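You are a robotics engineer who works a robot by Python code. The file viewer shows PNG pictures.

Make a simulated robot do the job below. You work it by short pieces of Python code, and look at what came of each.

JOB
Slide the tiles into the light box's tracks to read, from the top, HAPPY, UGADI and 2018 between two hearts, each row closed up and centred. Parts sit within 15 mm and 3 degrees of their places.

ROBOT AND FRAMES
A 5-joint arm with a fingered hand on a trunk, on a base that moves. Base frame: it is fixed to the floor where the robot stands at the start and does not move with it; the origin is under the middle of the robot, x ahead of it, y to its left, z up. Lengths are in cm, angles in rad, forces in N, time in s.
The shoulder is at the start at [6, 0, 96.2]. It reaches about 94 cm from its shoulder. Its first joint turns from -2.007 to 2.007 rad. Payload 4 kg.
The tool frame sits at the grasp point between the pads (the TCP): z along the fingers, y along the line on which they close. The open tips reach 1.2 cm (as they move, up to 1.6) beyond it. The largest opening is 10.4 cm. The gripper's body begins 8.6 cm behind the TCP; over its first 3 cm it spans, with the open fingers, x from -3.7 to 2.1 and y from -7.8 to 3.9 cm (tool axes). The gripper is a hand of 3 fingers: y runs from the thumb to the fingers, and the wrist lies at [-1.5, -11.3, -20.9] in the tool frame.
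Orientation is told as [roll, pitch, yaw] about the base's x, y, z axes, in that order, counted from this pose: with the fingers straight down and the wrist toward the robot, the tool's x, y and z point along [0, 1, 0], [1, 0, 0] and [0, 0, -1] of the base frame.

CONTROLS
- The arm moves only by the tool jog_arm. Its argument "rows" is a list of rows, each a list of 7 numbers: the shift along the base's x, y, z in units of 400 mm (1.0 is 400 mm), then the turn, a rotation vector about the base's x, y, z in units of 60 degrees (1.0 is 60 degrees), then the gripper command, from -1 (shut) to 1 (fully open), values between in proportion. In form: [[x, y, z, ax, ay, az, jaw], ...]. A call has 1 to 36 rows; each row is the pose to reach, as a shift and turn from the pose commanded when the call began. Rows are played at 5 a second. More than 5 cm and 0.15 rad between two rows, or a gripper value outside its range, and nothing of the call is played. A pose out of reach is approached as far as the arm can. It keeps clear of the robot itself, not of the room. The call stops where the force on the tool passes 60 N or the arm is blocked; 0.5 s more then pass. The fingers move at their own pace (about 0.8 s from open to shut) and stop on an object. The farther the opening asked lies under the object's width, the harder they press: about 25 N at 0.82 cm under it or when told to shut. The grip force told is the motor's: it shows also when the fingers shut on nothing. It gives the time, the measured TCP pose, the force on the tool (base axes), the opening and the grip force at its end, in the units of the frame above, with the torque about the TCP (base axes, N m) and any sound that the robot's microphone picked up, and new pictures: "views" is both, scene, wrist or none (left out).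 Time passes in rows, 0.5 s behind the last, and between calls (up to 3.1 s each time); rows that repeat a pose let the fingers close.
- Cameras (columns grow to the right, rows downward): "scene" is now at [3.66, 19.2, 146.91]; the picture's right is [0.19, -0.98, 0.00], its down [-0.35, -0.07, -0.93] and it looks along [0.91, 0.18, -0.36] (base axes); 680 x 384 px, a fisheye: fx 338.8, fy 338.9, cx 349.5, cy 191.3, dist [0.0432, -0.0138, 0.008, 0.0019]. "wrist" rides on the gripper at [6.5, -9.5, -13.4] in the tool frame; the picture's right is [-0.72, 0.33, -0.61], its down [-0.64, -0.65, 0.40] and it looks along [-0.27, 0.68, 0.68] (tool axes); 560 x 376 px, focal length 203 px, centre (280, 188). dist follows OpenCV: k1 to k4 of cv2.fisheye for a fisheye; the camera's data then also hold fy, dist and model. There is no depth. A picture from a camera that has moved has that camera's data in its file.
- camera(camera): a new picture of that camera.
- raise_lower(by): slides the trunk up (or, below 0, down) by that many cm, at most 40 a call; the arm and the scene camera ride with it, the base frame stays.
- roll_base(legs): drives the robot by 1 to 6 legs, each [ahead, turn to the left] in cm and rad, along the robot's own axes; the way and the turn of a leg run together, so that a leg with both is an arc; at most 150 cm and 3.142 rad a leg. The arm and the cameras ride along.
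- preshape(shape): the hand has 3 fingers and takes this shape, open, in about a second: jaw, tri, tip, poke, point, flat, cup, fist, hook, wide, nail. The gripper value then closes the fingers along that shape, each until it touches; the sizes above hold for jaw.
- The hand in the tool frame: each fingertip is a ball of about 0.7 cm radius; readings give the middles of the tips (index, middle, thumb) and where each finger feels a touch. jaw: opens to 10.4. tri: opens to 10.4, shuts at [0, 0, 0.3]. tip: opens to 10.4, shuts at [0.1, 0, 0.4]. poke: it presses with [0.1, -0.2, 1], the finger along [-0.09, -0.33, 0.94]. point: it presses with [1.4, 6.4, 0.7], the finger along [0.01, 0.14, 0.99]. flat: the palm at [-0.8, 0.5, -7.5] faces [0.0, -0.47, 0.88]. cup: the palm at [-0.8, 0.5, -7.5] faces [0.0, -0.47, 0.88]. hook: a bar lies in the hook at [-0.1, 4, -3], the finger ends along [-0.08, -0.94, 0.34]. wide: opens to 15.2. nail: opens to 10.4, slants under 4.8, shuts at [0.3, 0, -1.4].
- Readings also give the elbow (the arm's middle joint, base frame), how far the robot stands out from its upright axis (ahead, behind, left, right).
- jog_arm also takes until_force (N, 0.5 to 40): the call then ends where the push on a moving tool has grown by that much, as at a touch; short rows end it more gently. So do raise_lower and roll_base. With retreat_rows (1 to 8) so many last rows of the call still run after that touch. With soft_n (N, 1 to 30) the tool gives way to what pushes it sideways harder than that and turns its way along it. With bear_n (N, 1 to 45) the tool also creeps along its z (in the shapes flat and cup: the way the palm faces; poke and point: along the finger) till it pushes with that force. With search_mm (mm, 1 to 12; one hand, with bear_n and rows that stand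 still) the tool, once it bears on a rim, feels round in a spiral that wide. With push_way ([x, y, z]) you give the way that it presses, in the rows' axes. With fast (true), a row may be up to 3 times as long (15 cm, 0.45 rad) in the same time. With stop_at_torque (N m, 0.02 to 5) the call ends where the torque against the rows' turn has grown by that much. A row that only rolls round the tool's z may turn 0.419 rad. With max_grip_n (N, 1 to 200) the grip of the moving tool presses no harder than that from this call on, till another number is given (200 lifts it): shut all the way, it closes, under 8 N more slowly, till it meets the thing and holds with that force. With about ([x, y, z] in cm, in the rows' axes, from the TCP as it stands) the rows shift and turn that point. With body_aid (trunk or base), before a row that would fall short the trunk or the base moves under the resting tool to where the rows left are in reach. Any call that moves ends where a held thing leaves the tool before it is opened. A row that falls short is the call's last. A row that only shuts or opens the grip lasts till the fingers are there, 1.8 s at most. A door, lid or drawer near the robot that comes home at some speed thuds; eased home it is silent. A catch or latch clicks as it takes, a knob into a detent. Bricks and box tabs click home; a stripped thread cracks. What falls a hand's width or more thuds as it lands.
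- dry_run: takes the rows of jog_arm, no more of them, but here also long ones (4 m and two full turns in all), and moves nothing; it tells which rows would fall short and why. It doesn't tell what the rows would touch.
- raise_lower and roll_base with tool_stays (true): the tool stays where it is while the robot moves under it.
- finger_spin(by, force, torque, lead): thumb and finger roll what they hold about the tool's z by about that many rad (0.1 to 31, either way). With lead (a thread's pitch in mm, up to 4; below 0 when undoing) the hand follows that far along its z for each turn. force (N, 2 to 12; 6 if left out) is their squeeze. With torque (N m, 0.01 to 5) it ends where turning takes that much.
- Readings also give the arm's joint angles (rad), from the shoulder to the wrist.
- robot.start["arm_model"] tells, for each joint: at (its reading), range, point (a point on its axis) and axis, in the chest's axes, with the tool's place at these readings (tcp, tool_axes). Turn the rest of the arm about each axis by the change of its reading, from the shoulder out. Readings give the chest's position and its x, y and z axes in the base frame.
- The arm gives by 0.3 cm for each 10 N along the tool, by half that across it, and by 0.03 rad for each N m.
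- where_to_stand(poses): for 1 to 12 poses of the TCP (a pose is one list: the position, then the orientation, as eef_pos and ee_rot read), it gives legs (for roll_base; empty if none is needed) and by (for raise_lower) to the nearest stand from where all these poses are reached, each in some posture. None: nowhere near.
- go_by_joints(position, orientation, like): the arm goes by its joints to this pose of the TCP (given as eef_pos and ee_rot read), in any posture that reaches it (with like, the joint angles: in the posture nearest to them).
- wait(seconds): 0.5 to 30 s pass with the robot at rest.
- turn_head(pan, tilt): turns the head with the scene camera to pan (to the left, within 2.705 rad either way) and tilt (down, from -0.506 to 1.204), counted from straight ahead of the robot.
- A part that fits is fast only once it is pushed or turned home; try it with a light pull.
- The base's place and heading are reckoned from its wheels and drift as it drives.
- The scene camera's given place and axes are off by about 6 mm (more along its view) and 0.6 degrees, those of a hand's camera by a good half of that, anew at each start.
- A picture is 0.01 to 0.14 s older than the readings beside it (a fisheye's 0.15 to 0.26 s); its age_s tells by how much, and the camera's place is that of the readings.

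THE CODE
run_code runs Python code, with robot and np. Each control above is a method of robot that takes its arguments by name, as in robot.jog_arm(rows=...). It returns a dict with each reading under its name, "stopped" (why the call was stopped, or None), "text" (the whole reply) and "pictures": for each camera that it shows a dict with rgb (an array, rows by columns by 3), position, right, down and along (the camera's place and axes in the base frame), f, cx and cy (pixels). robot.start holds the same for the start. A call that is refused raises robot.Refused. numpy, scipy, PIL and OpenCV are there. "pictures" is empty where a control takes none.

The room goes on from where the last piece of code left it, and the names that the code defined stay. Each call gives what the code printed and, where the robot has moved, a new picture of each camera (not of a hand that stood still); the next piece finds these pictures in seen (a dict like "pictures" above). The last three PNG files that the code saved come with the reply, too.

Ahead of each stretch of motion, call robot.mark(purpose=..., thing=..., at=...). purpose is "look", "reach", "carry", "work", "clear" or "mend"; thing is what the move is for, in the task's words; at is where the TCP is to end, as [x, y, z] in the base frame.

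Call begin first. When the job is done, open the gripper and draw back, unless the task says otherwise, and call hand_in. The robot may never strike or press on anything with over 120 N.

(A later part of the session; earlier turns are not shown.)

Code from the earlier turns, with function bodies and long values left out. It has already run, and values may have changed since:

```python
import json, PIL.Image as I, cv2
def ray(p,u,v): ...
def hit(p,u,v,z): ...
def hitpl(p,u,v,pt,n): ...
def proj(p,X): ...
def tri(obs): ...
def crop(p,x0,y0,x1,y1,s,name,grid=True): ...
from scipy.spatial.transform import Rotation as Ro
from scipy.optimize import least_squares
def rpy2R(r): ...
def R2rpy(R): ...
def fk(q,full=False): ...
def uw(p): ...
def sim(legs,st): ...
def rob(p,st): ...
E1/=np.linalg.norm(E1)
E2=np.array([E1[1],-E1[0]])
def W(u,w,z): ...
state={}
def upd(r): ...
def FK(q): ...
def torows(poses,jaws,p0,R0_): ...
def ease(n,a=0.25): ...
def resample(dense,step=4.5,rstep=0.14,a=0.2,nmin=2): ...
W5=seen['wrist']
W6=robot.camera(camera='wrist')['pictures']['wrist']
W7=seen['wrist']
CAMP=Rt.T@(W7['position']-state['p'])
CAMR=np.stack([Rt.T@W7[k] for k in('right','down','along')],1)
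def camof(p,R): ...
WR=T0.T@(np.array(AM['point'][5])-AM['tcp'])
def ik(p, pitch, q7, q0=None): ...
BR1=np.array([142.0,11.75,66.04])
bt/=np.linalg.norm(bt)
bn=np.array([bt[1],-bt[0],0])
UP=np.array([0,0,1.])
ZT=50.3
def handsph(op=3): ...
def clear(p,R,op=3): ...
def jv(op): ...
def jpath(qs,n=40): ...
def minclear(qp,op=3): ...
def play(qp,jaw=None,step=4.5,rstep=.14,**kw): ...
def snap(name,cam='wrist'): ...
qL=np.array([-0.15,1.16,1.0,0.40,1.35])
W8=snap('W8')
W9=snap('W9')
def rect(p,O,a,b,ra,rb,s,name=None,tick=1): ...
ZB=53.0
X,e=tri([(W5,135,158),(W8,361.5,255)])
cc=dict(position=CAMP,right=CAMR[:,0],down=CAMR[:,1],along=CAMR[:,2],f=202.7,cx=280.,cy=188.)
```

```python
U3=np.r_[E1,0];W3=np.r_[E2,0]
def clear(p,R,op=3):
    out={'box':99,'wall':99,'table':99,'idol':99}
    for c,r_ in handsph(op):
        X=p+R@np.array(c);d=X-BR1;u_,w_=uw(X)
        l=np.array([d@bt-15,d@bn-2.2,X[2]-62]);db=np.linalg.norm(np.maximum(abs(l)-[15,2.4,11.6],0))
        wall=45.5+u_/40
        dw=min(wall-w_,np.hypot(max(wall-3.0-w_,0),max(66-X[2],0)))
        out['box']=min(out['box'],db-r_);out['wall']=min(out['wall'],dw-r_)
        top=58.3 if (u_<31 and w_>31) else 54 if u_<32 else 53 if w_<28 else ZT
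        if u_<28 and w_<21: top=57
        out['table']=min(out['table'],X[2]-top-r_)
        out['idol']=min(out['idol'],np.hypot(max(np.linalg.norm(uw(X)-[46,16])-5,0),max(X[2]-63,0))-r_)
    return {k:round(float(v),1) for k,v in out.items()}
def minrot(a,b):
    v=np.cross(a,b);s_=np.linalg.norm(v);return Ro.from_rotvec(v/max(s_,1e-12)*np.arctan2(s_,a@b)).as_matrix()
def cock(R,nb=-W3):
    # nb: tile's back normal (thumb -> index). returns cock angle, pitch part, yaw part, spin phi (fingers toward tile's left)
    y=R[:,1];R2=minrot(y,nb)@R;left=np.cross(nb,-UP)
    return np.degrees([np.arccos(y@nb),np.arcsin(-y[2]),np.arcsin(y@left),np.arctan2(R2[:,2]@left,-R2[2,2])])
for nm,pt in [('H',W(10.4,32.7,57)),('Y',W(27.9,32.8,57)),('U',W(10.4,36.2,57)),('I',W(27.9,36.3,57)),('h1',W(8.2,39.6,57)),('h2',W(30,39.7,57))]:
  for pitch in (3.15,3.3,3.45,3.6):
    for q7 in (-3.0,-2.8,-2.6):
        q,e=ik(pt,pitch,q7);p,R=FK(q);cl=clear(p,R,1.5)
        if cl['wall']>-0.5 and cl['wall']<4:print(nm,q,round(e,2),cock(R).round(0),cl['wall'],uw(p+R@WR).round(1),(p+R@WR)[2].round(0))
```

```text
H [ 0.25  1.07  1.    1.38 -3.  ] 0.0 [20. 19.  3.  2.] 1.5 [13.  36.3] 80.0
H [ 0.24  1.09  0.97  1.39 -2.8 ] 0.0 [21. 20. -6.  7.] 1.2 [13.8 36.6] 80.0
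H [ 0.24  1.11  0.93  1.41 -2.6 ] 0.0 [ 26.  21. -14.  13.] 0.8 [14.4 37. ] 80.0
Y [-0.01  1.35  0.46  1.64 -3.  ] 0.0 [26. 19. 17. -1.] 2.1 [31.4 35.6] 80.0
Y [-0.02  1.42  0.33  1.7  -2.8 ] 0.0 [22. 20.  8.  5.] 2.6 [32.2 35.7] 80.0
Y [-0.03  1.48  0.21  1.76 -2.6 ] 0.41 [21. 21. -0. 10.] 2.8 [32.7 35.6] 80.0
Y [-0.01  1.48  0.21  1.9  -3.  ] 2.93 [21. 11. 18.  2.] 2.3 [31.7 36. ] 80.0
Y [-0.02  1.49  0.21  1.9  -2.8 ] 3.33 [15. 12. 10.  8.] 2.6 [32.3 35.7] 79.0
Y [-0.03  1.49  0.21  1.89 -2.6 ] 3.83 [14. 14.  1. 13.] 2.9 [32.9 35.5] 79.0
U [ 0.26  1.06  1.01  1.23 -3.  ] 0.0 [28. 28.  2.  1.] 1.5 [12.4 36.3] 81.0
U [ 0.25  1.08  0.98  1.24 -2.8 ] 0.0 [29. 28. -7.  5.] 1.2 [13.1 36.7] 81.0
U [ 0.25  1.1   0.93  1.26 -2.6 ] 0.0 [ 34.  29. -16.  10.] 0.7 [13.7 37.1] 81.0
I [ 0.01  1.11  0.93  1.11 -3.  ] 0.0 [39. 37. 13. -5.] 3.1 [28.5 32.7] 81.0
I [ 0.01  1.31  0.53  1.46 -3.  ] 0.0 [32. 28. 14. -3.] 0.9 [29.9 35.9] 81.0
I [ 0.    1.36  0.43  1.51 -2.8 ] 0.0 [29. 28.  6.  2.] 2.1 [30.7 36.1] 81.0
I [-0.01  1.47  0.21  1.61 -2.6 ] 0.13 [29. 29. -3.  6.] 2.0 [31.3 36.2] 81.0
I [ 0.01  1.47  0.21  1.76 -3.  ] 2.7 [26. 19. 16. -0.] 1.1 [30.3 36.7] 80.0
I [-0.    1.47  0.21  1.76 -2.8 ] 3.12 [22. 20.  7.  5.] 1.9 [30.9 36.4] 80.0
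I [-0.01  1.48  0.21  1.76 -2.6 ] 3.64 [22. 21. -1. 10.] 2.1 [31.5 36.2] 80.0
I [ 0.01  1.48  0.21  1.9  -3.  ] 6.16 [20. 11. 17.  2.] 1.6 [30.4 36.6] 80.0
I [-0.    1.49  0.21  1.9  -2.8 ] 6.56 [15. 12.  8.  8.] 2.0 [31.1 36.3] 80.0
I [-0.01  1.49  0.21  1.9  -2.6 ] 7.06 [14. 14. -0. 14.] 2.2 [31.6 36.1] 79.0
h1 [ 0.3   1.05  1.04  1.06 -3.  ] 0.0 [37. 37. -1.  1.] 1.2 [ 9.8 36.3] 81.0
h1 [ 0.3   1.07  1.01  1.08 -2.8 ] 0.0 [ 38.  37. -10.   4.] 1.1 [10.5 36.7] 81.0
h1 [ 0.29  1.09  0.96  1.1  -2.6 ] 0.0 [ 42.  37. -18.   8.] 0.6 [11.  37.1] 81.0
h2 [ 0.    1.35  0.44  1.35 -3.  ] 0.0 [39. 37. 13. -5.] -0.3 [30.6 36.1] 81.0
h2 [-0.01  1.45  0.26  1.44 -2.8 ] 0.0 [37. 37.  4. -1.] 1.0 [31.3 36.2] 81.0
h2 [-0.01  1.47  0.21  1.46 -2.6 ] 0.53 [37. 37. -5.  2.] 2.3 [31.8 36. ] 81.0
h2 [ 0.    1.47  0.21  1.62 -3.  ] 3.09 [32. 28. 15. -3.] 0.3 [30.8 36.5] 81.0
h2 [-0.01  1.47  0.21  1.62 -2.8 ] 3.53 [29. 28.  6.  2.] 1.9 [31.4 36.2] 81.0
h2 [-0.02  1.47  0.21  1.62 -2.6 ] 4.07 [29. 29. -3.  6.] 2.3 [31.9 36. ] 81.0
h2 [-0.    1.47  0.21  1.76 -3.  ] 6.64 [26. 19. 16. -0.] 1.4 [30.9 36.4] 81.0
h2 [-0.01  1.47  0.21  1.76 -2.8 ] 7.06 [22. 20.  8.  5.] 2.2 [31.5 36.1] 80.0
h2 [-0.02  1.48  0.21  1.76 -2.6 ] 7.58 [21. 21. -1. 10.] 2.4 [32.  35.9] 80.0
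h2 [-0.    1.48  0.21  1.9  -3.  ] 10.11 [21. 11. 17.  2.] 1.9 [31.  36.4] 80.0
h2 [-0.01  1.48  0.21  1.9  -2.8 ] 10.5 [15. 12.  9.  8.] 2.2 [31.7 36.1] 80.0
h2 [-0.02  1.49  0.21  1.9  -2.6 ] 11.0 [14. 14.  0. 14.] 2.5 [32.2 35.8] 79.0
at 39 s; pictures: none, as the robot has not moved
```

```python
qA,e=ik(W(42,31,63),2.65,0.75);qB,e2=ik(W(26,29,66),3.0,-0.9);qC,e3=ik(W(10.4,32.3,62),3.45,-2.85);print(qA,qB,qC,e,e2,e3)
qp=jpath([state['q'],qA,qB,qC]);print(minclear(qp))
robot.mark(purpose='reach',thing='tile H',at=[float(x) for x in W(10.4,32.7,57)])
r=play(qp[:81])
W10=snap('W10')
crop(W10,0,0,560,376,2,'a.png')
```

```text
[-0.13  0.88  1.24  0.53  0.75] [-0.01  0.82  1.19  0.99 -0.9 ] [ 0.25  1.    1.    1.45 -2.85] 5.329070518200751e-15 4.713207304057789e-14 1.6280579355608324e-14
{'box': 4.7, 'wall': 1.7, 'table': 3.3, 'idol': 7.4}
24 rows; stopped: None | err [-0.1   0.1  -0.13] [0. 0. 0.] F [0.3, 0.5, 0.7] op 3.09 t 44.1
at 44 s; pictures: scene, wrist, a.png
```

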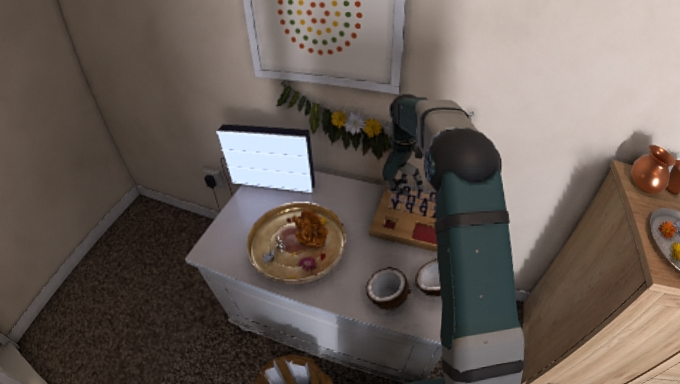

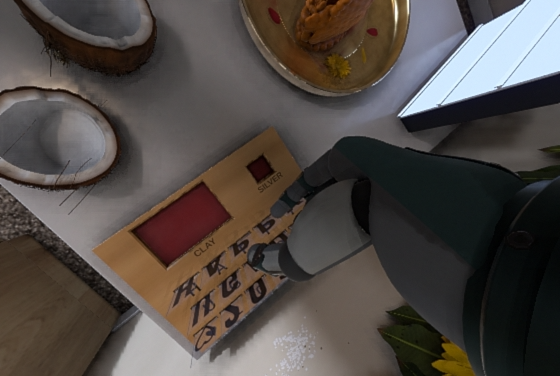

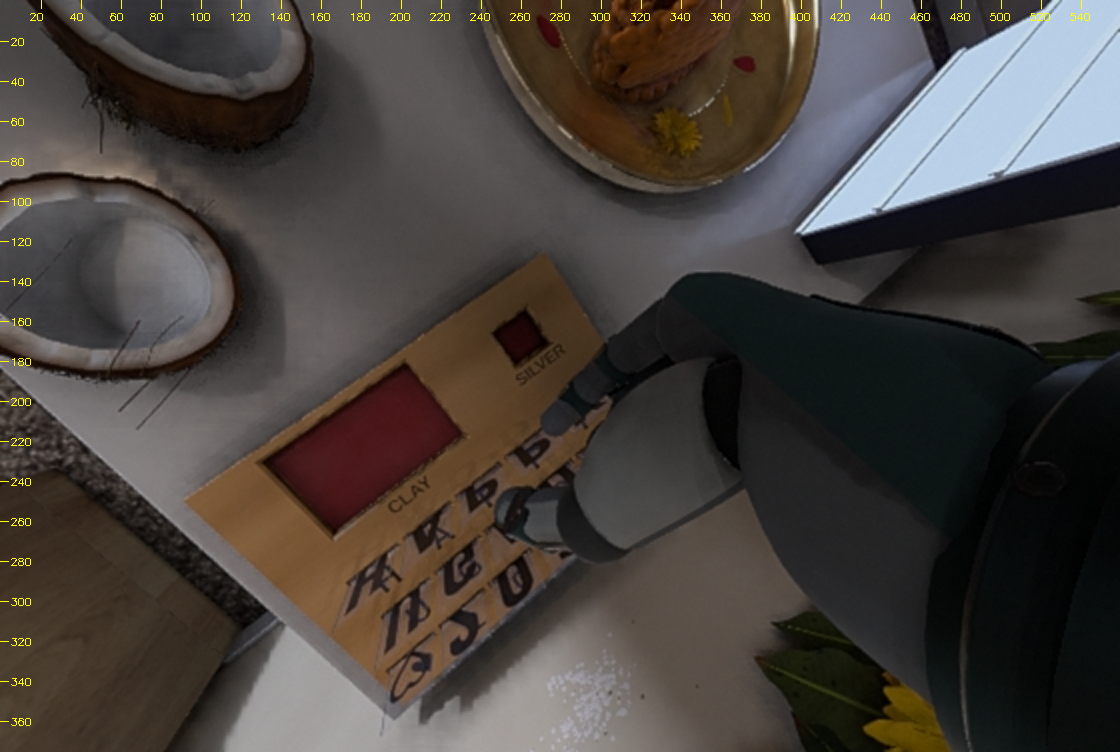

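```python
F={'white1':[(W5,95,24),(W8,406,105)],'yel2':[(W5,124,58),(W8,456,142)],'white2':[(W5,153,81),(W8,527,171)],'spot':[(W5,212,187),(W10,294,348),(W7,378,308),(W6,322,306)],
'bFR':[(W5,152,325),(W10,92,249)],'bFL':[(W5,15.5,219.5),(W10,273,126),(W6,202.5,293)],'bBR':[(W5,223,240),(W10,195,352)],'pk':[(W5,167,274),(W10,166,268)],'pk1':[(W6,250.5,333),(W7,295,340),(W10,234,218),(W5,124,238)],'cabBR':[(W5,231,243),(W10,197,359)]}
for k,o in F.items():
    X,e=tri(o);print(k,X,uw(X),e)
for w_ in (43,44.5): print([ (uw(X).round(1),X[2].round(1)) for X in [hitpl(W5,*q,W(0,w_,0),W3) for q in [(175,103),(212,135),(232,145),(254,155),(270,160),(290,153),(232,160),(272,182)]]])
print(state['q'])
crop(W10,150,190,320,365,7,'a.png')
crop(W5,60,0,310,230,5,'b.png')
```

```text
white1 [139.56  -2.8   75.12] [42.14 43.1 ] [array([0. , 0.6]), array([ 0.3, -0.9])]
yel2 [135.73  -6.47  74.71] [36.83 42.9 ] [array([0. , 0.1]), array([ 0.1, -0.1])]
white2 [131.93 -10.17  75.75] [31.53 42.74] [array([-0.2,  0.8]), array([ 0.7, -1.5])]
spot [122.62 -24.46  61.  ] [14.79 45.98] [array([0.2, 1.7]), array([ 1.4, -1.6]), array([ 0.5, -2. ]), array([0.3, 0.9])]
bFR [ 98.6  -15.13  55.31] [ 4.8  22.23] [array([ 1.1, -1. ]), array([-1. , -1.4])]
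bFL [117.22   3.43  53.66] [31.08 22.72] [array([2.5, 0.6]), array([ 0.3, -1.8]), array([ 0.3, -0.5])]
bBR [111.52 -28.02  56.44] [ 4.51 40.48] [array([-0.7,  2. ]), array([3.2, 1.7])]
pk [106.32 -16.92  56.1 ] [ 8.88 29.02] [array([ 0.3, -0.4]), array([-0.5, -0.5])]
pk1 [113.5  -10.17  54.08] [18.72 29.49] [array([ 0.5, -1. ]), array([ 1.4, -1.5]), array([-0.8, -3.5]), array([1.8, 1.5])]
cabBR [111.73 -31.8   53.16] [ 1.94 43.25] [array([-0. ,  0.2]), array([0.3, 0.1])]
[(array([27.5, 43. ]), np.float64(75.7)), (array([20.3, 43. ]), np.float64(76.6)), (array([17., 43.]), np.float64(78.3)), (array([13.5, 43. ]), np.float64(80.2)), (array([11.4, 43. ]), np.float64(81.8)), (array([10.3, 43. ]), np.float64(85.3)), (array([15.5, 43. ]), np.float64(75.9)), (array([ 8.5, 43. ]), np.float64(79.0))]
[(array([28.4, 44.5]), np.float64(74.0)), (array([20.8, 44.5]), np.float64(75.0)), (array([17.2, 44.5]), np.float64(76.8)), (array([13.6, 44.5]), np.float64(78.8)), (array([11.3, 44.5]), np.float64(80.6)), (array([10.2, 44.5]), np.float64(84.3)), (array([15.6, 44.5]), np.float64(74.2)), (array([ 8.2, 44.5]), np.float64(77.5))]
[ 0.04  0.83  1.17  1.11 -1.41]
at 44 s; pictures: a.png, b.png
```

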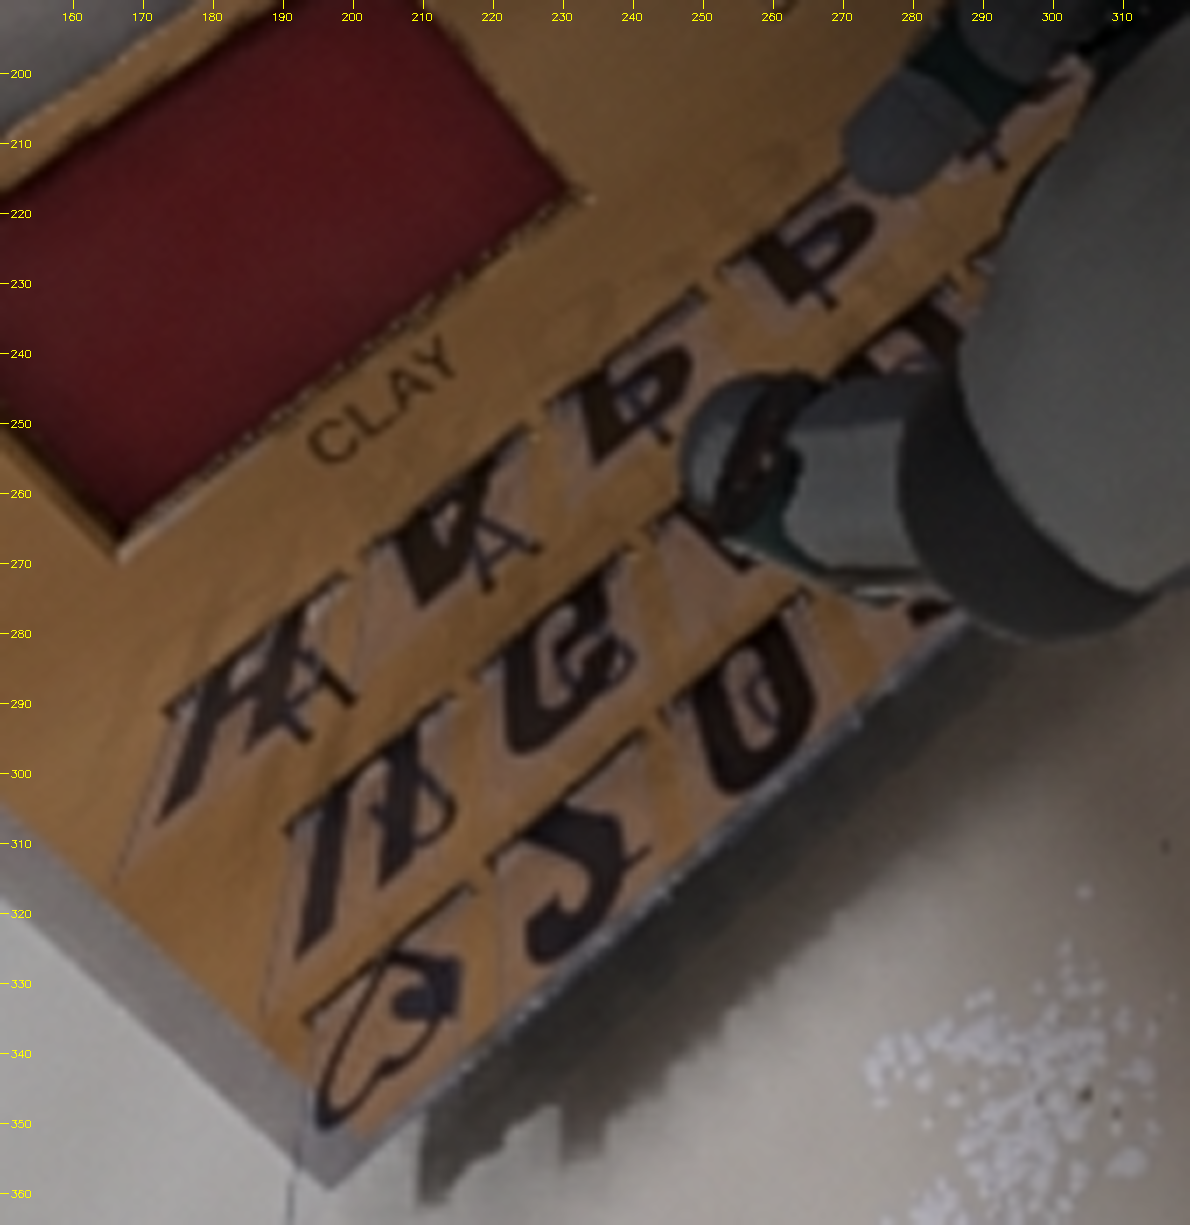

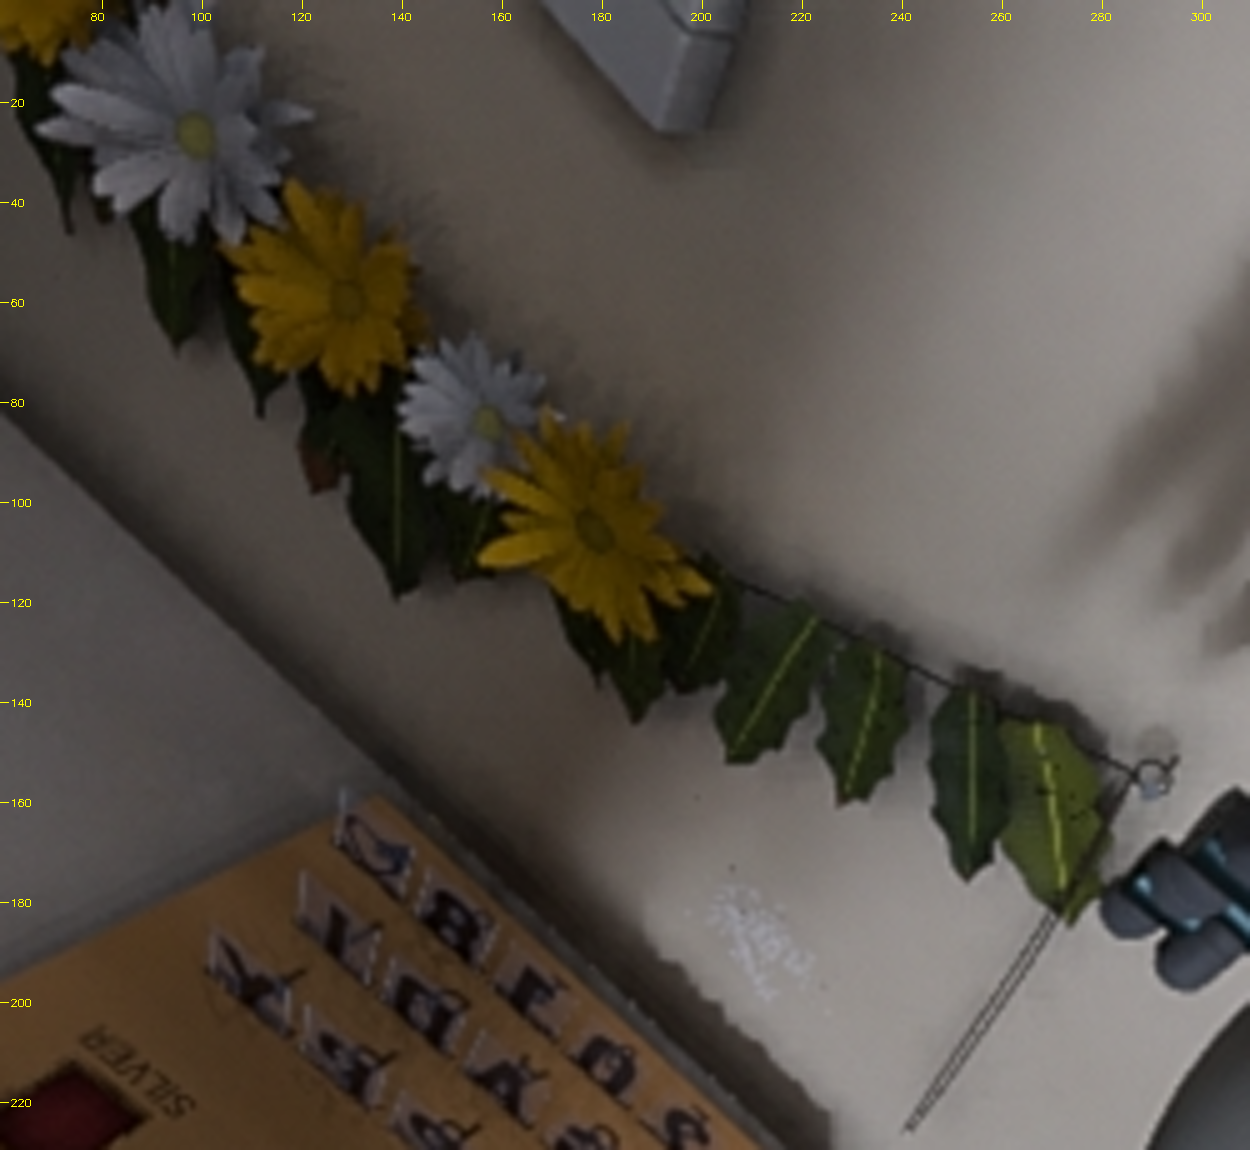

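```python
qC,e3=ik(W(10.4,32.0,63.5),3.45,-2.85)
qp=jpath([state['q'],qC]);print(minclear(qp))
r=play(qp,jv(2.4))
W11=snap('W11');print(r['fingertips'],r['joint angles'],r['chest position'])
crop(W11,0,0,560,376,2,'a.png')
crop(W11,200,130,360,330,6,'b.png')
```

```text
{'box': 23.8, 'wall': 2.0, 'table': 4.9, 'idol': 16.8}
12 rows; stopped: None | err [ 0.11  0.07 -0.05] [0. 0. 0.] F [0.2, -0.5, 0.2] op 2.55 t 47.0
[[-0.01, 2.01, 0.42], [-0.91, -0.37, -4.76], [0.0, -2.01, 0.37]] [0.243, 0.97, 0.0, 1.002, 0.0, 1.478, -2.852] [55.62, 19.39, 81.25]
at 47 s; pictures: scene, wrist, a.png, b.png
```

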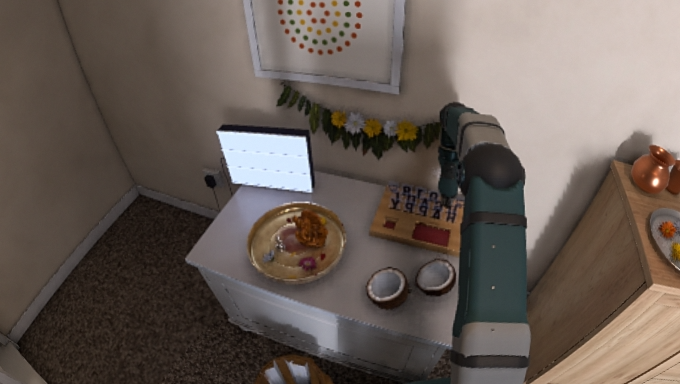

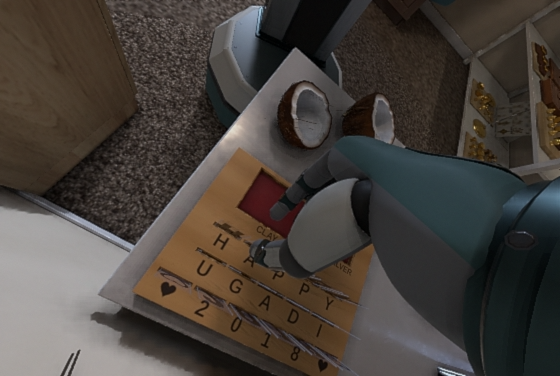

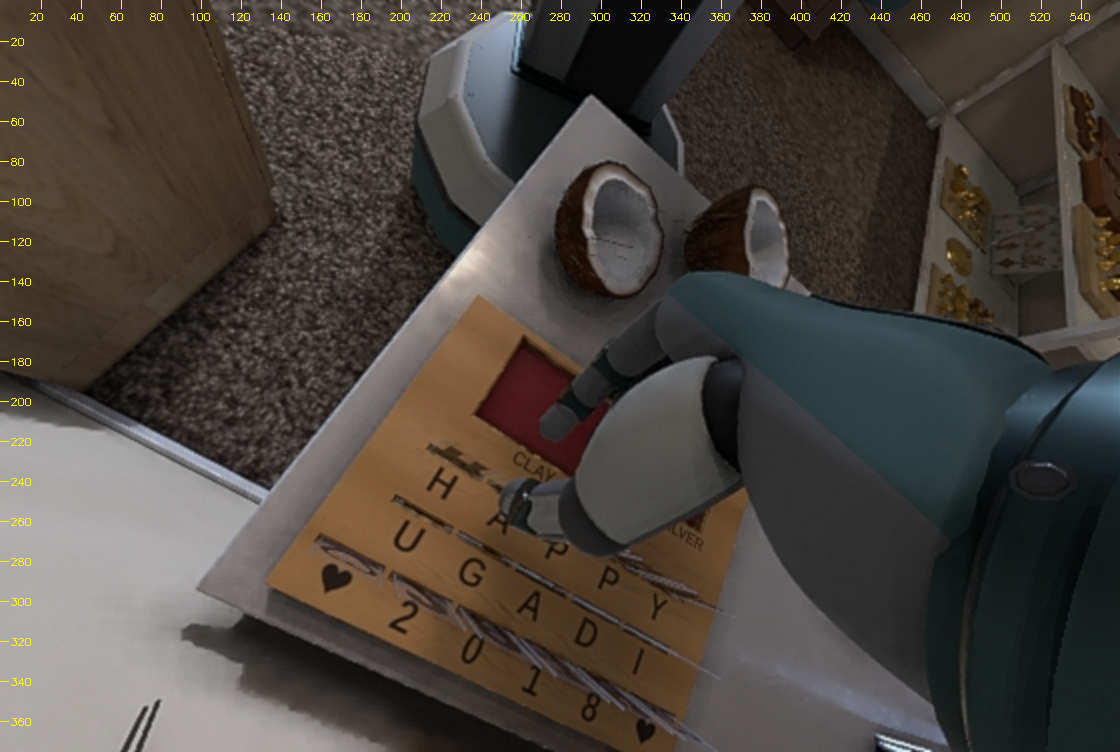

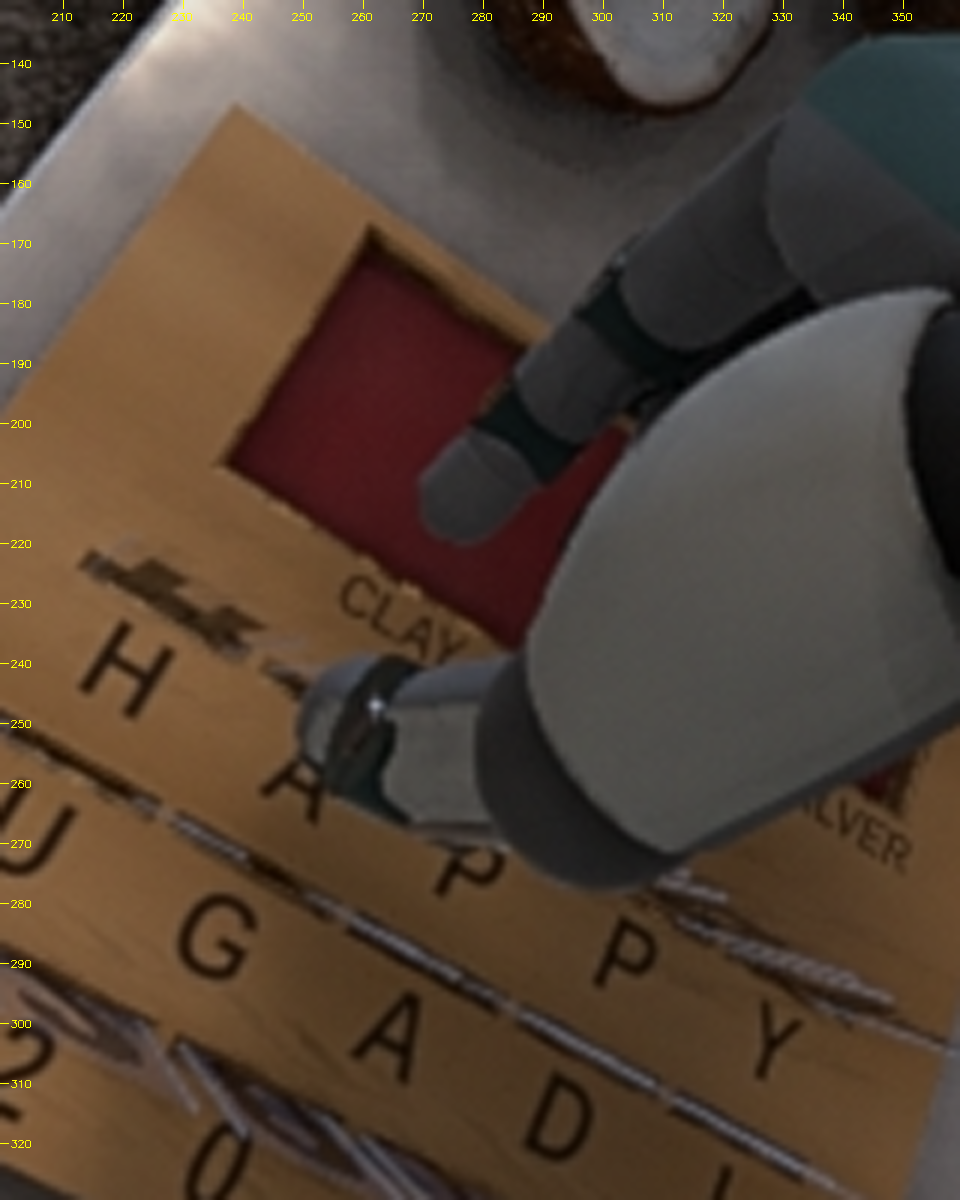

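```python
crop(W11,90,200,260,345,8,'a.png')
crop(W10,385,0,560,140,7,'b.png')
crop(W10,80,115,310,290,6,'c.png')
```

```text
at 47 s; pictures: a.png, b.png, c.png
```

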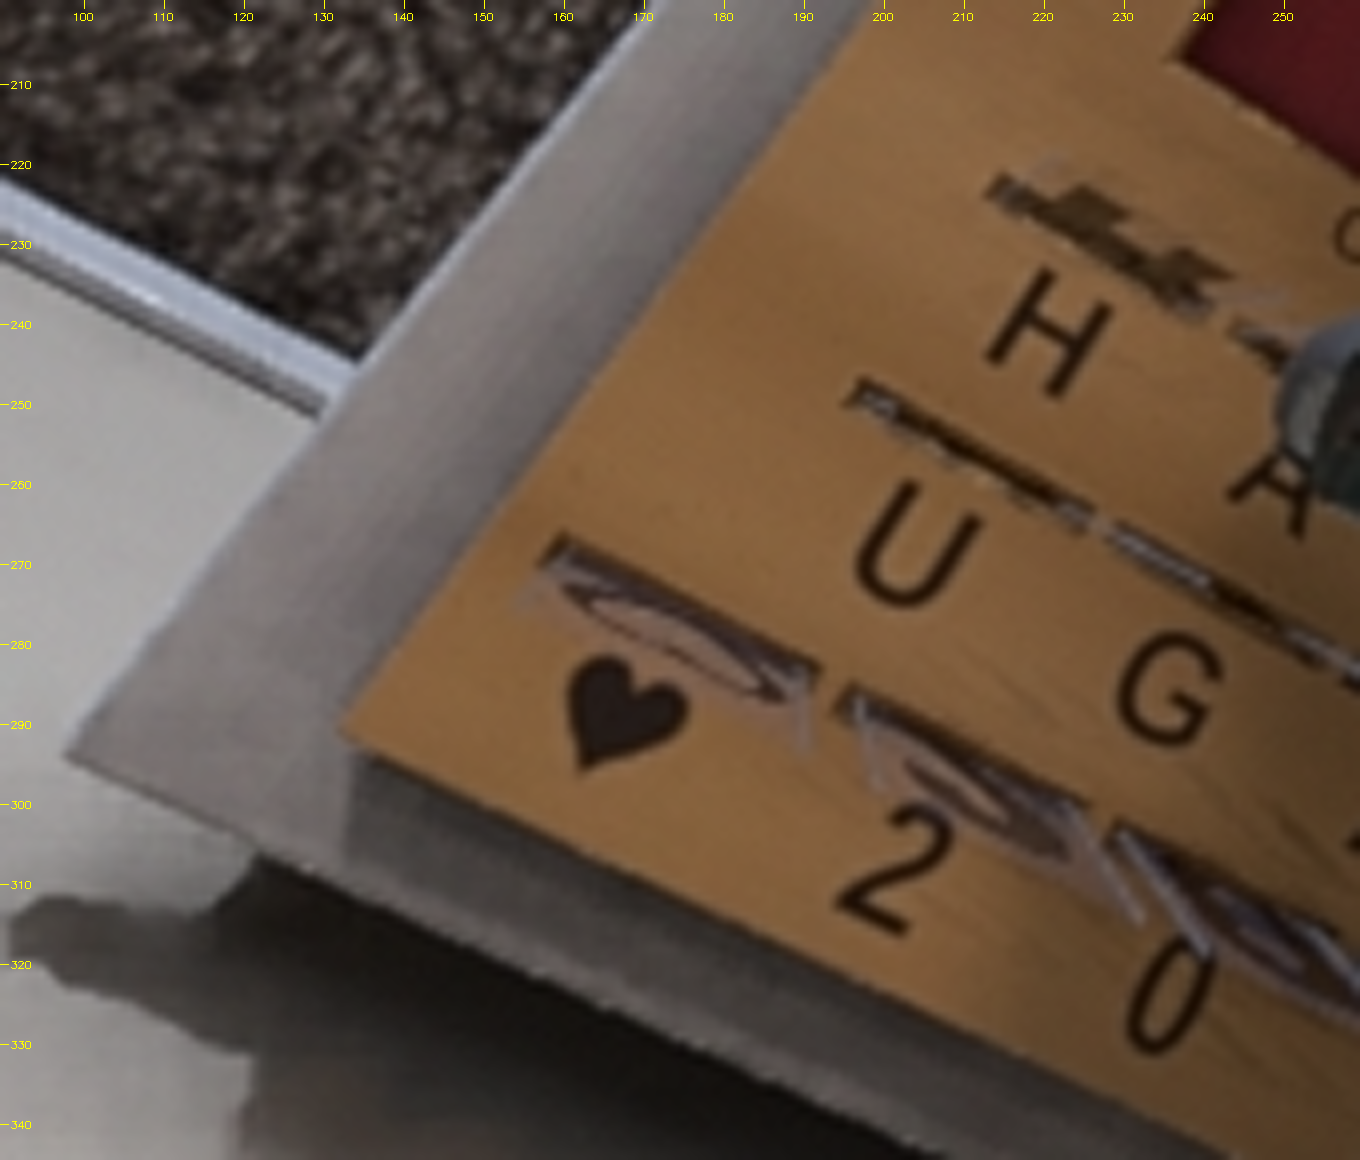

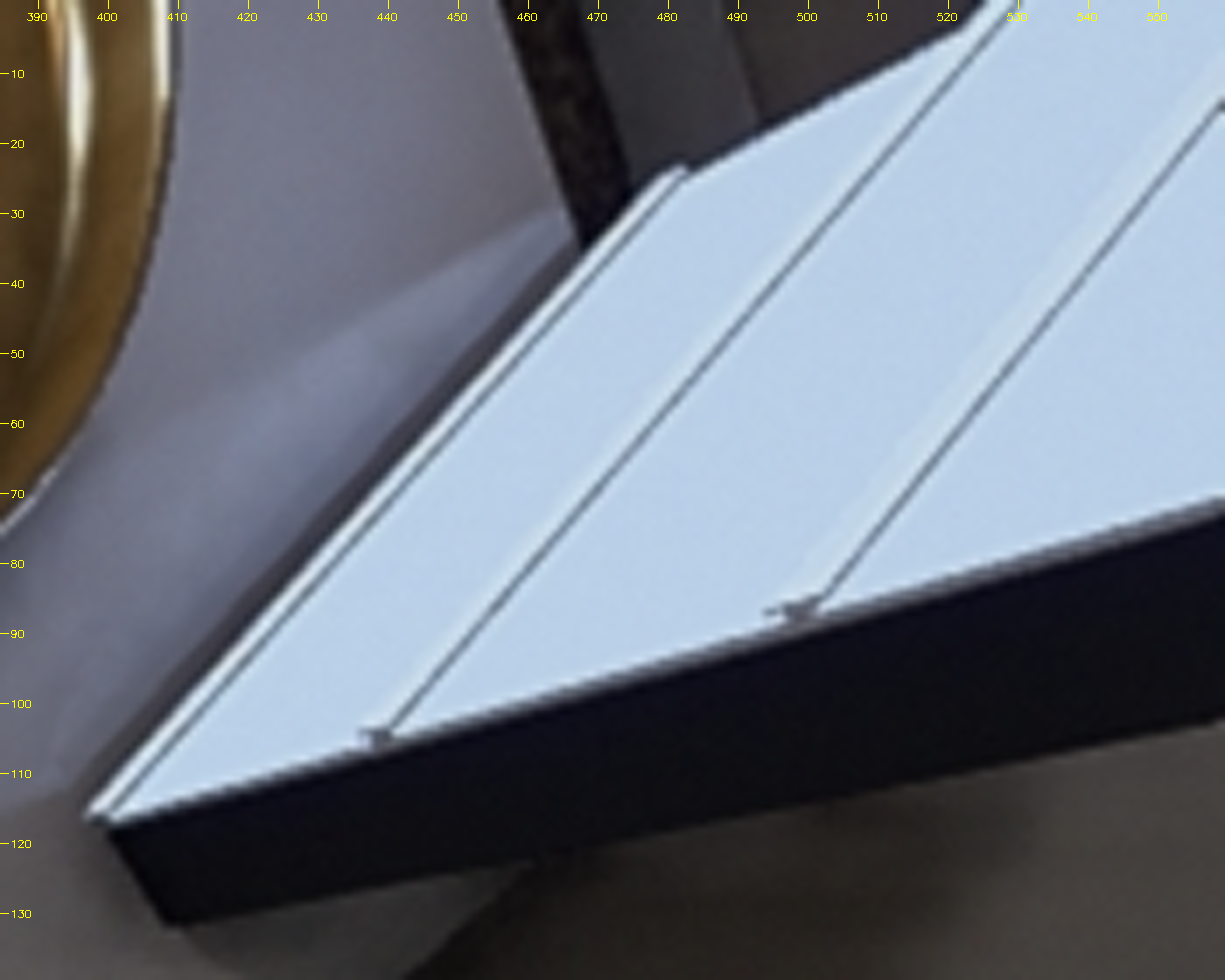

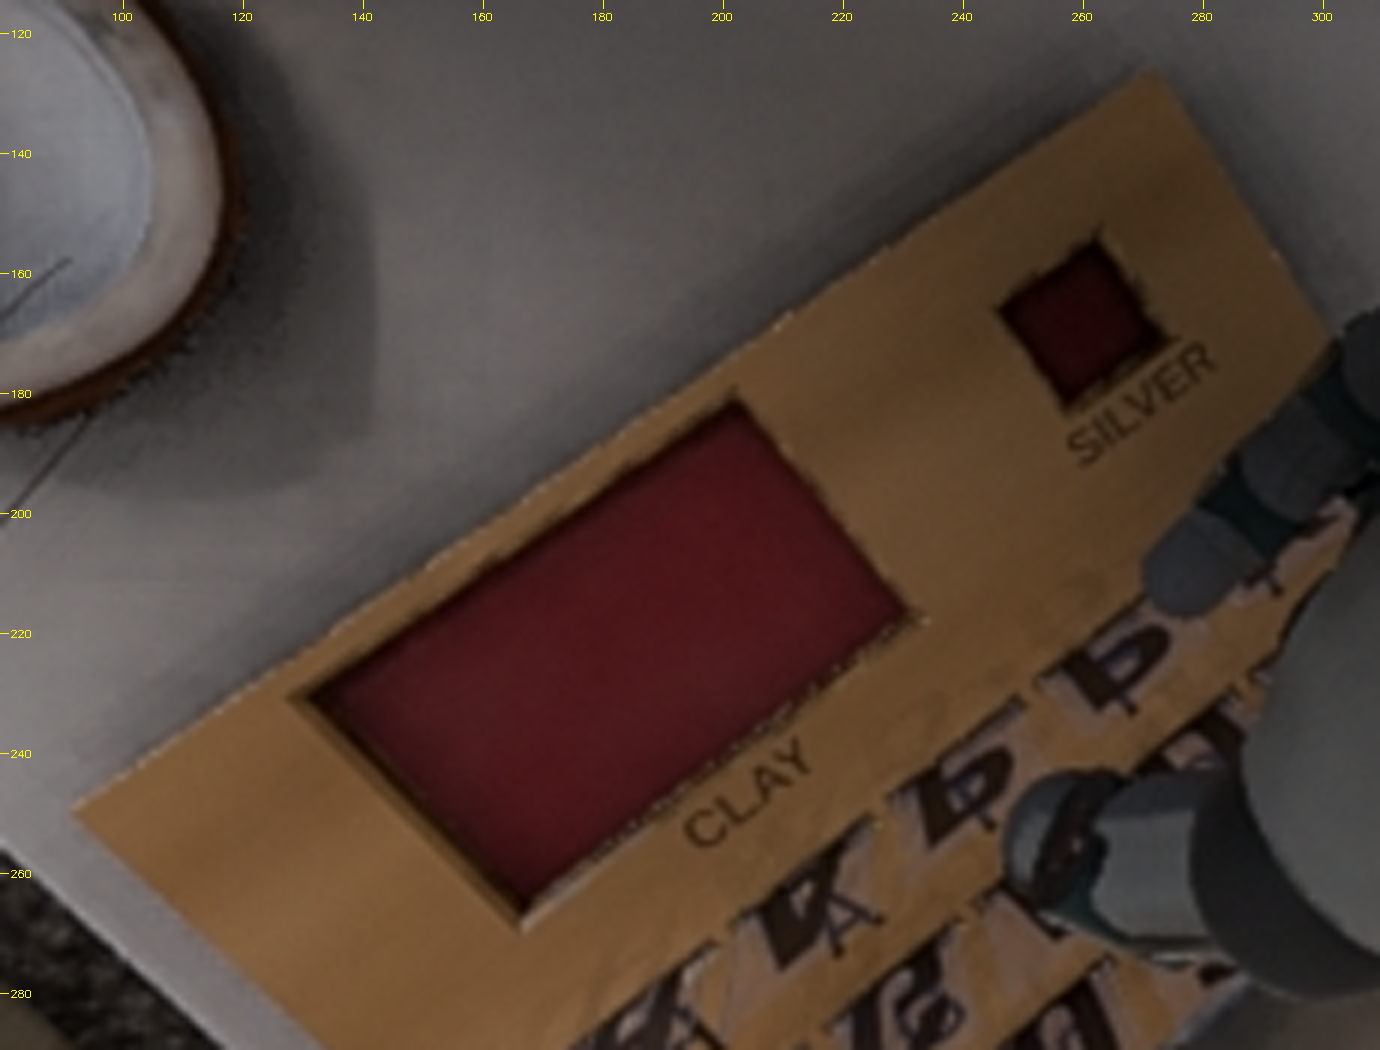

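```python
def corr(p,c,e=None):
    M=np.stack([p['right'],p['down'],p['along']],1);c=np.array(c[:6])+(0 if e is None else e)
    M2=M@Ro.from_rotvec(c[3:6]).as_matrix()
    o=dict(p);o['position']=p['position']+M@c[:3];o['right'],o['down'],o['along']=M2.T
    return o
cc=dict(position=CAMP,right=CAMR[:,0],down=CAMR[:,1],along=CAMR[:,2],f=202.7,cx=280.,cy=188.)
PN=dict(bx=142.2,by=11.5,bz=50.5,ba=np.arctan2(bt[1],bt[0]),bw=30.,bd=3.8,bh=22.5,z1=66.2,z2=59.,z3=51.8,rx=98.6,ry=-15.1,rz=53.5,ra=np.radians(46),rw=27.,rd=20.,p0=4.,p1=14.,p2=1.,p3=7.,cx=1.9,cy=43.)
def boxf(P):
    t=np.array([np.cos(P['ba']),np.sin(P['ba']),0]);n=np.array([t[1],-t[0],0]);return np.array([P['bx'],P['by'],0]),t,n
def rackf(P):
    t=np.array([np.cos(P['ra']),np.sin(P['ra']),0]);n=np.array([t[1],-t[0],0]);return np.array([P['rx'],P['ry'],0]),t,n
def pts(P):
    O,t,n=boxf(P);B=lambda a,b,z:O+a*t+b*n+z*UP   # b=0: the lit face
    O2,t2,n2=rackf(P);K=lambda a,b:O2+a*t2+b*n2+P['rz']*UP
    top=P['bz']+P['bh']
    return dict(s1=B(0,-.11,P['z1']),s2=B(0,-.11,P['z2']),TRb=B(0,P['bd'],top),BRb=B(0,P['bd'],P['bz']),BRk=B(0,.27,P['bz']),TRk=B(0,.27,top),TLb=B(P['bw'],P['bd'],top),
      TLf=B(P['bw'],-.34,top),BLf=B(P['bw'],-.34,P['bz']+.1),BRf=B(0,-.34,P['bz']+.1),
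      FR=K(0,0),FL=K(P['rw'],0),BR=K(0,P['rd']),BL=K(P['rw'],P['rd']),pFR=K(P['p0'],P['p2']),pBR=K(P['p0'],P['p3']),pFL=K(P['p1'],P['p2']),pBL=K(P['p1'],P['p3']),cBR=W(P['cx'],P['cy'],P['bz']))
VW=dict(W6=W6,W7=W7,W8=W8,W9=W9,W10=W10,W11=W11)
OBS=[('W9','s1',62.3,228.7),('W9','s2',173.3,249.6),('W10','s1',498.6,86.8),('W10','s2',439,105),('W9','BRb',209.2,220.3),('W10','BRb',408.6,132.2),('W8','BRb',226.2,197),('W7','BRb',252,159),
('W9','BRk',212.7,252.3),('W10','BRk',400.3,118),('W8','TRk',230.2,78.8),('W7','TRk',307.2,93),('W6','TRk',257.2,145.8),('W8','TRb',250.8,63.5),('W7','TRb',316.9,94),('W6','TRb',267.7,143.2),('W6','TLb',207,36),
('W6','TLf',190,29.5),('W7','BLf',180.2,57),('W6','BLf',167.2,100.5),('W10','BLf',478.5,24.5),('W9','BRf',214.6,259.5),('W10','BRf',396.6,116.2),('W8','BRf',212.7,217.2),('W7','BRf',238.4,163.3),
('W11','FR',239,146.5),('W11','BR',131.5,290.8),('W10','FR',91.3,249.5),('W10','FL',272.6,125.3),('W6','FL',202.7,292.7),('W8','BL',362.8,255.3),
('W11','pFR',261.2,166.5),('W11','pBR',235.5,206.7),('W10','pFR',127,230.5),('W10','pBR',166.6,270.3),('W10','pBL',234.6,218.2),('W10','pFL',202.3,178.7),('W6','pBL',250.5,332.5),('W6','pFL',225,353),('W7','pBL',295,340),
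('W11','cBR',97.5,293.7),('W10','cBR',196.8,359.5)]
TIPS=[([0,1.87,.34],276.3,212),([-0.01,2.01,0.42],276.6,212.6)]
keys=list(PN);vk=list(VW)
def unpack(x): return x[:6],dict(zip(keys,x[6:6+len(keys)])),x[6+len(keys):].reshape(-1,6)
def res(x,wt=1):
    c,P,e=unpack(x);X=pts(P);cams={k:corr(VW[k],c,e[i]) for i,k in enumerate(vk)}
    out=[(proj(cams[v],X[n])[0]-[a,b])/0.5 for v,n,a,b in OBS]
    out+=[wt*(proj(corr(cc,c),t)[0]-[a,b])/1.0 for t,a,b in TIPS]
    out+=[c/np.r_[[.4]*3,[.007]*3],(e/np.r_[[.05]*3,[.0015]*3]).ravel(),[(P['z3']-51.8)]]
    return np.concatenate(out)
x0=np.r_[np.zeros(6),[PN[k] for k in keys],np.zeros(6*len(vk))]
for wt in (0,1):
    o=least_squares(res,x0,args=(wt,),loss='soft_l1');c,P,e=unpack(o.x)
    print('cost',o.cost,'cam',c[:3],np.degrees(c[3:]));print({k:round(float(v),3) for k,v in P.items()})
    print(proj(corr(cc,c),[t[0] for t in TIPS]))
rr=o.fun[:2*len(OBS)].reshape(-1,2)*.5
print([(a[0],a[1],b.round(1).tolist()) for a,b in zip(OBS,rr) if np.abs(b).max()>.7]);print(e*[1,1,1,57,57,57])
print(np.sqrt(np.diag(np.linalg.inv(o.jac.T@o.jac)))[:16].round(3))
```

```text
cost 30.67692393051062 cam [0.31 0.12 0.54] [ 0.29 -0.33 -0.25]
{'bx': 142.251, 'by': 11.418, 'bz': 51.106, 'ba': 0.952, 'bw': 29.523, 'bd': 3.771, 'bh': 21.953, 'z1': 65.586, 'z2': 58.505, 'z3': 51.8, 'rx': 98.432, 'ry': -15.948, 'rz': 53.604, 'ra': 0.791, 'rw': 26.947, 'rd': 19.913, 'p0': 4.068, 'p1': 14.68, 'p2': 0.537, 'p3': 7.315, 'cx': 1.146, 'cy': 44.644}
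[[276.92 214.5 ]
 [277.   213.71]]
cost 32.363132635154344 cam [0.36 0.2  0.51] [ 0.36 -0.38 -0.39]
{'bx': 142.139, 'by': 11.435, 'bz': 51.176, 'ba': 0.956, 'bw': 29.438, 'bd': 3.77, 'bh': 21.908, 'z1': 65.616, 'z2': 58.561, 'z3': 51.8, 'rx': 98.503, 'ry': -16.006, 'rz': 53.701, 'ra': 0.794, 'rw': 26.88, 'rd': 19.862, 'p0': 4.06, 'p1': 14.641, 'p2': 0.538, 'p3': 7.297, 'cx': 1.223, 'cy': 44.696}
[[276.58 213.81]
 [276.66 213.03]]
[('W9', 'BRk', [0.7, 0.7]), ('W10', 'BRk', [-0.8, 0.2]), ('W7', 'TRb', [1.0, 0.6]), ('W6', 'TLb', [-0.2, -0.9]), ('W9', 'BRf', [-0.7, -0.4]), ('W10', 'BRf', [1.7, -0.7]), ('W8', 'BRf', [0.1, -0.8]), ('W7', 'BRf', [0.2, -0.8]), ('W10', 'pBL', [-0.9, -0.2]), ('W6', 'pBL', [0.7, -0.8]), ('W6', 'pFL', [-0.9, 0.6]), ('W7', 'pBL', [0.7, -1.0])]
[[-0.01  0.02 -0.02 -0.06 -0.06 -0.02]
 [ 0.05  0.01  0.05 -0.    0.07  0.  ]
 [-0.02 -0.09 -0.04  0.09  0.02 -0.01]
 [ 0.    0.01 -0.    0.01  0.01 -0.01]
 [ 0.   -0.02  0.02  0.01 -0.03  0.02]
 [-0.02 -0.01  0.    0.02 -0.02 -0.  ]]
[0.07 0.08 0.18 0.   0.   0.   0.12 0.09 0.18 0.01 0.19 0.05 0.12 0.17 0.18 1.  ]
at 47 s; pictures: none, as the robot has not moved
```

```python
CAL=c.copy();PM=dict(P)
def C(p): return corr(p,CAL)
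RO,RT,RN=rackf(PM);RO=RO+PM['rz']*UP
_=rect(C(W11),RO,RT,RN,(0,27),(8,20),50,'a.png',1)
a=rect(C(W10),RO+10.7*RN,RT,UP,(1,18),(-1,6),70,'b.png',1)
a=rect(C(W10),RO+14.2*RN,RT,UP,(1,18),(-1,6),70,'c.png',1)
```

```text
at 47 s; pictures: a.png, b.png, c.png
```

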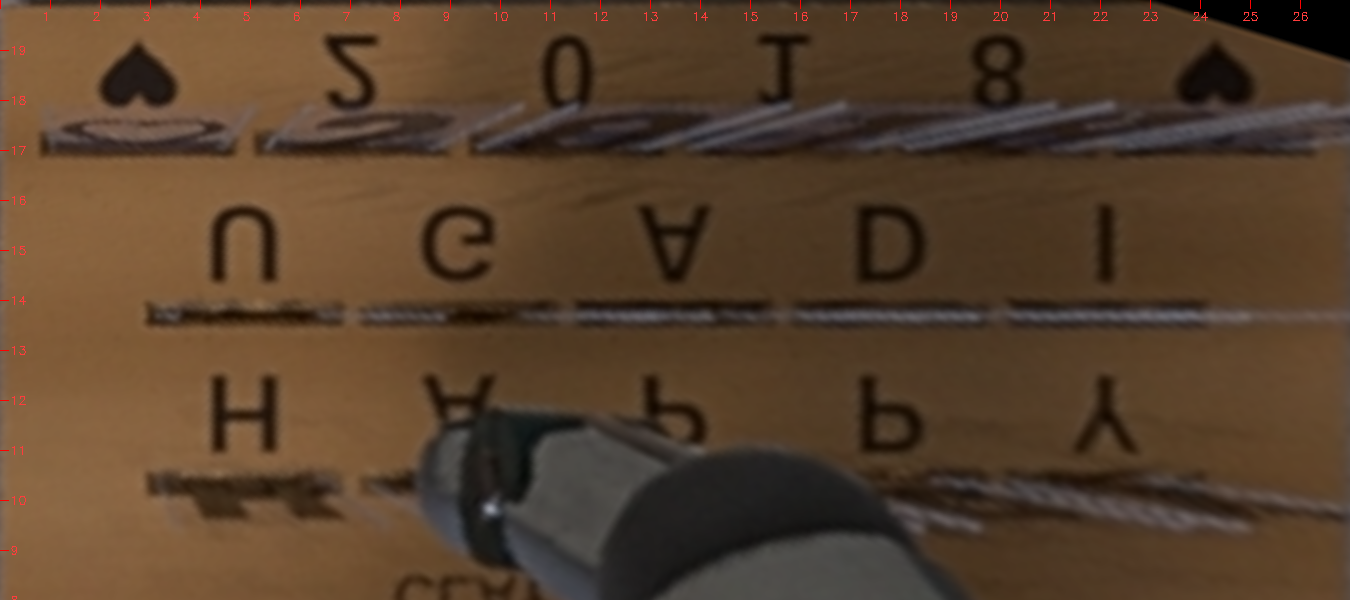

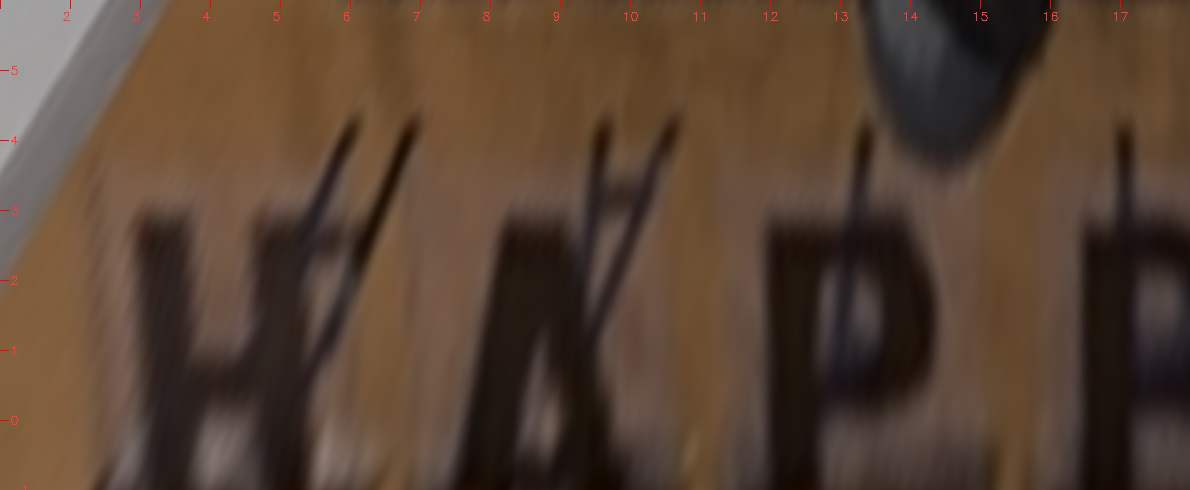

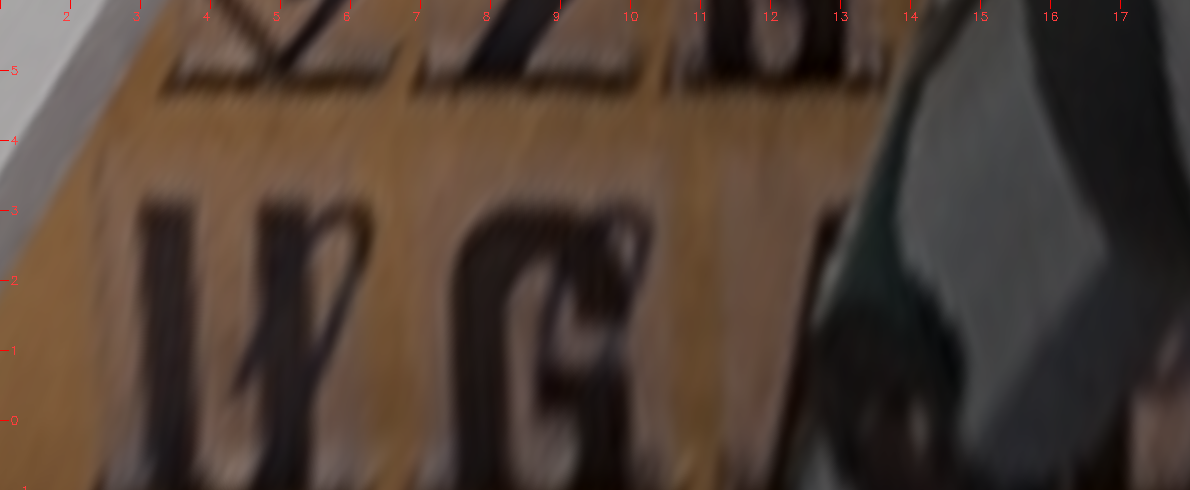

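```python
a=rect(C(W10),RO+10.3*RN,RT,UP,(1,18),(-1,6),70,'a.png',1)
a=rect(C(W10),RO+17.2*RN,RT,UP,(-1,16),(-1,6),70,'b.png',1)
a=rect(C(W6),RO+10.3*RN,RT,UP,(1,18),(-1,6),70,'c.png',1)
print(C(W11)['position']-RO@np.eye(3),(C(W11)['position']-RO)@RN,(C(W11)['position']-RO)@RT)
```

```text
[10.43 -8.01 25.85] 13.050577422591653 1.601662437532254
at 47 s; pictures: a.png, b.png, c.png
```

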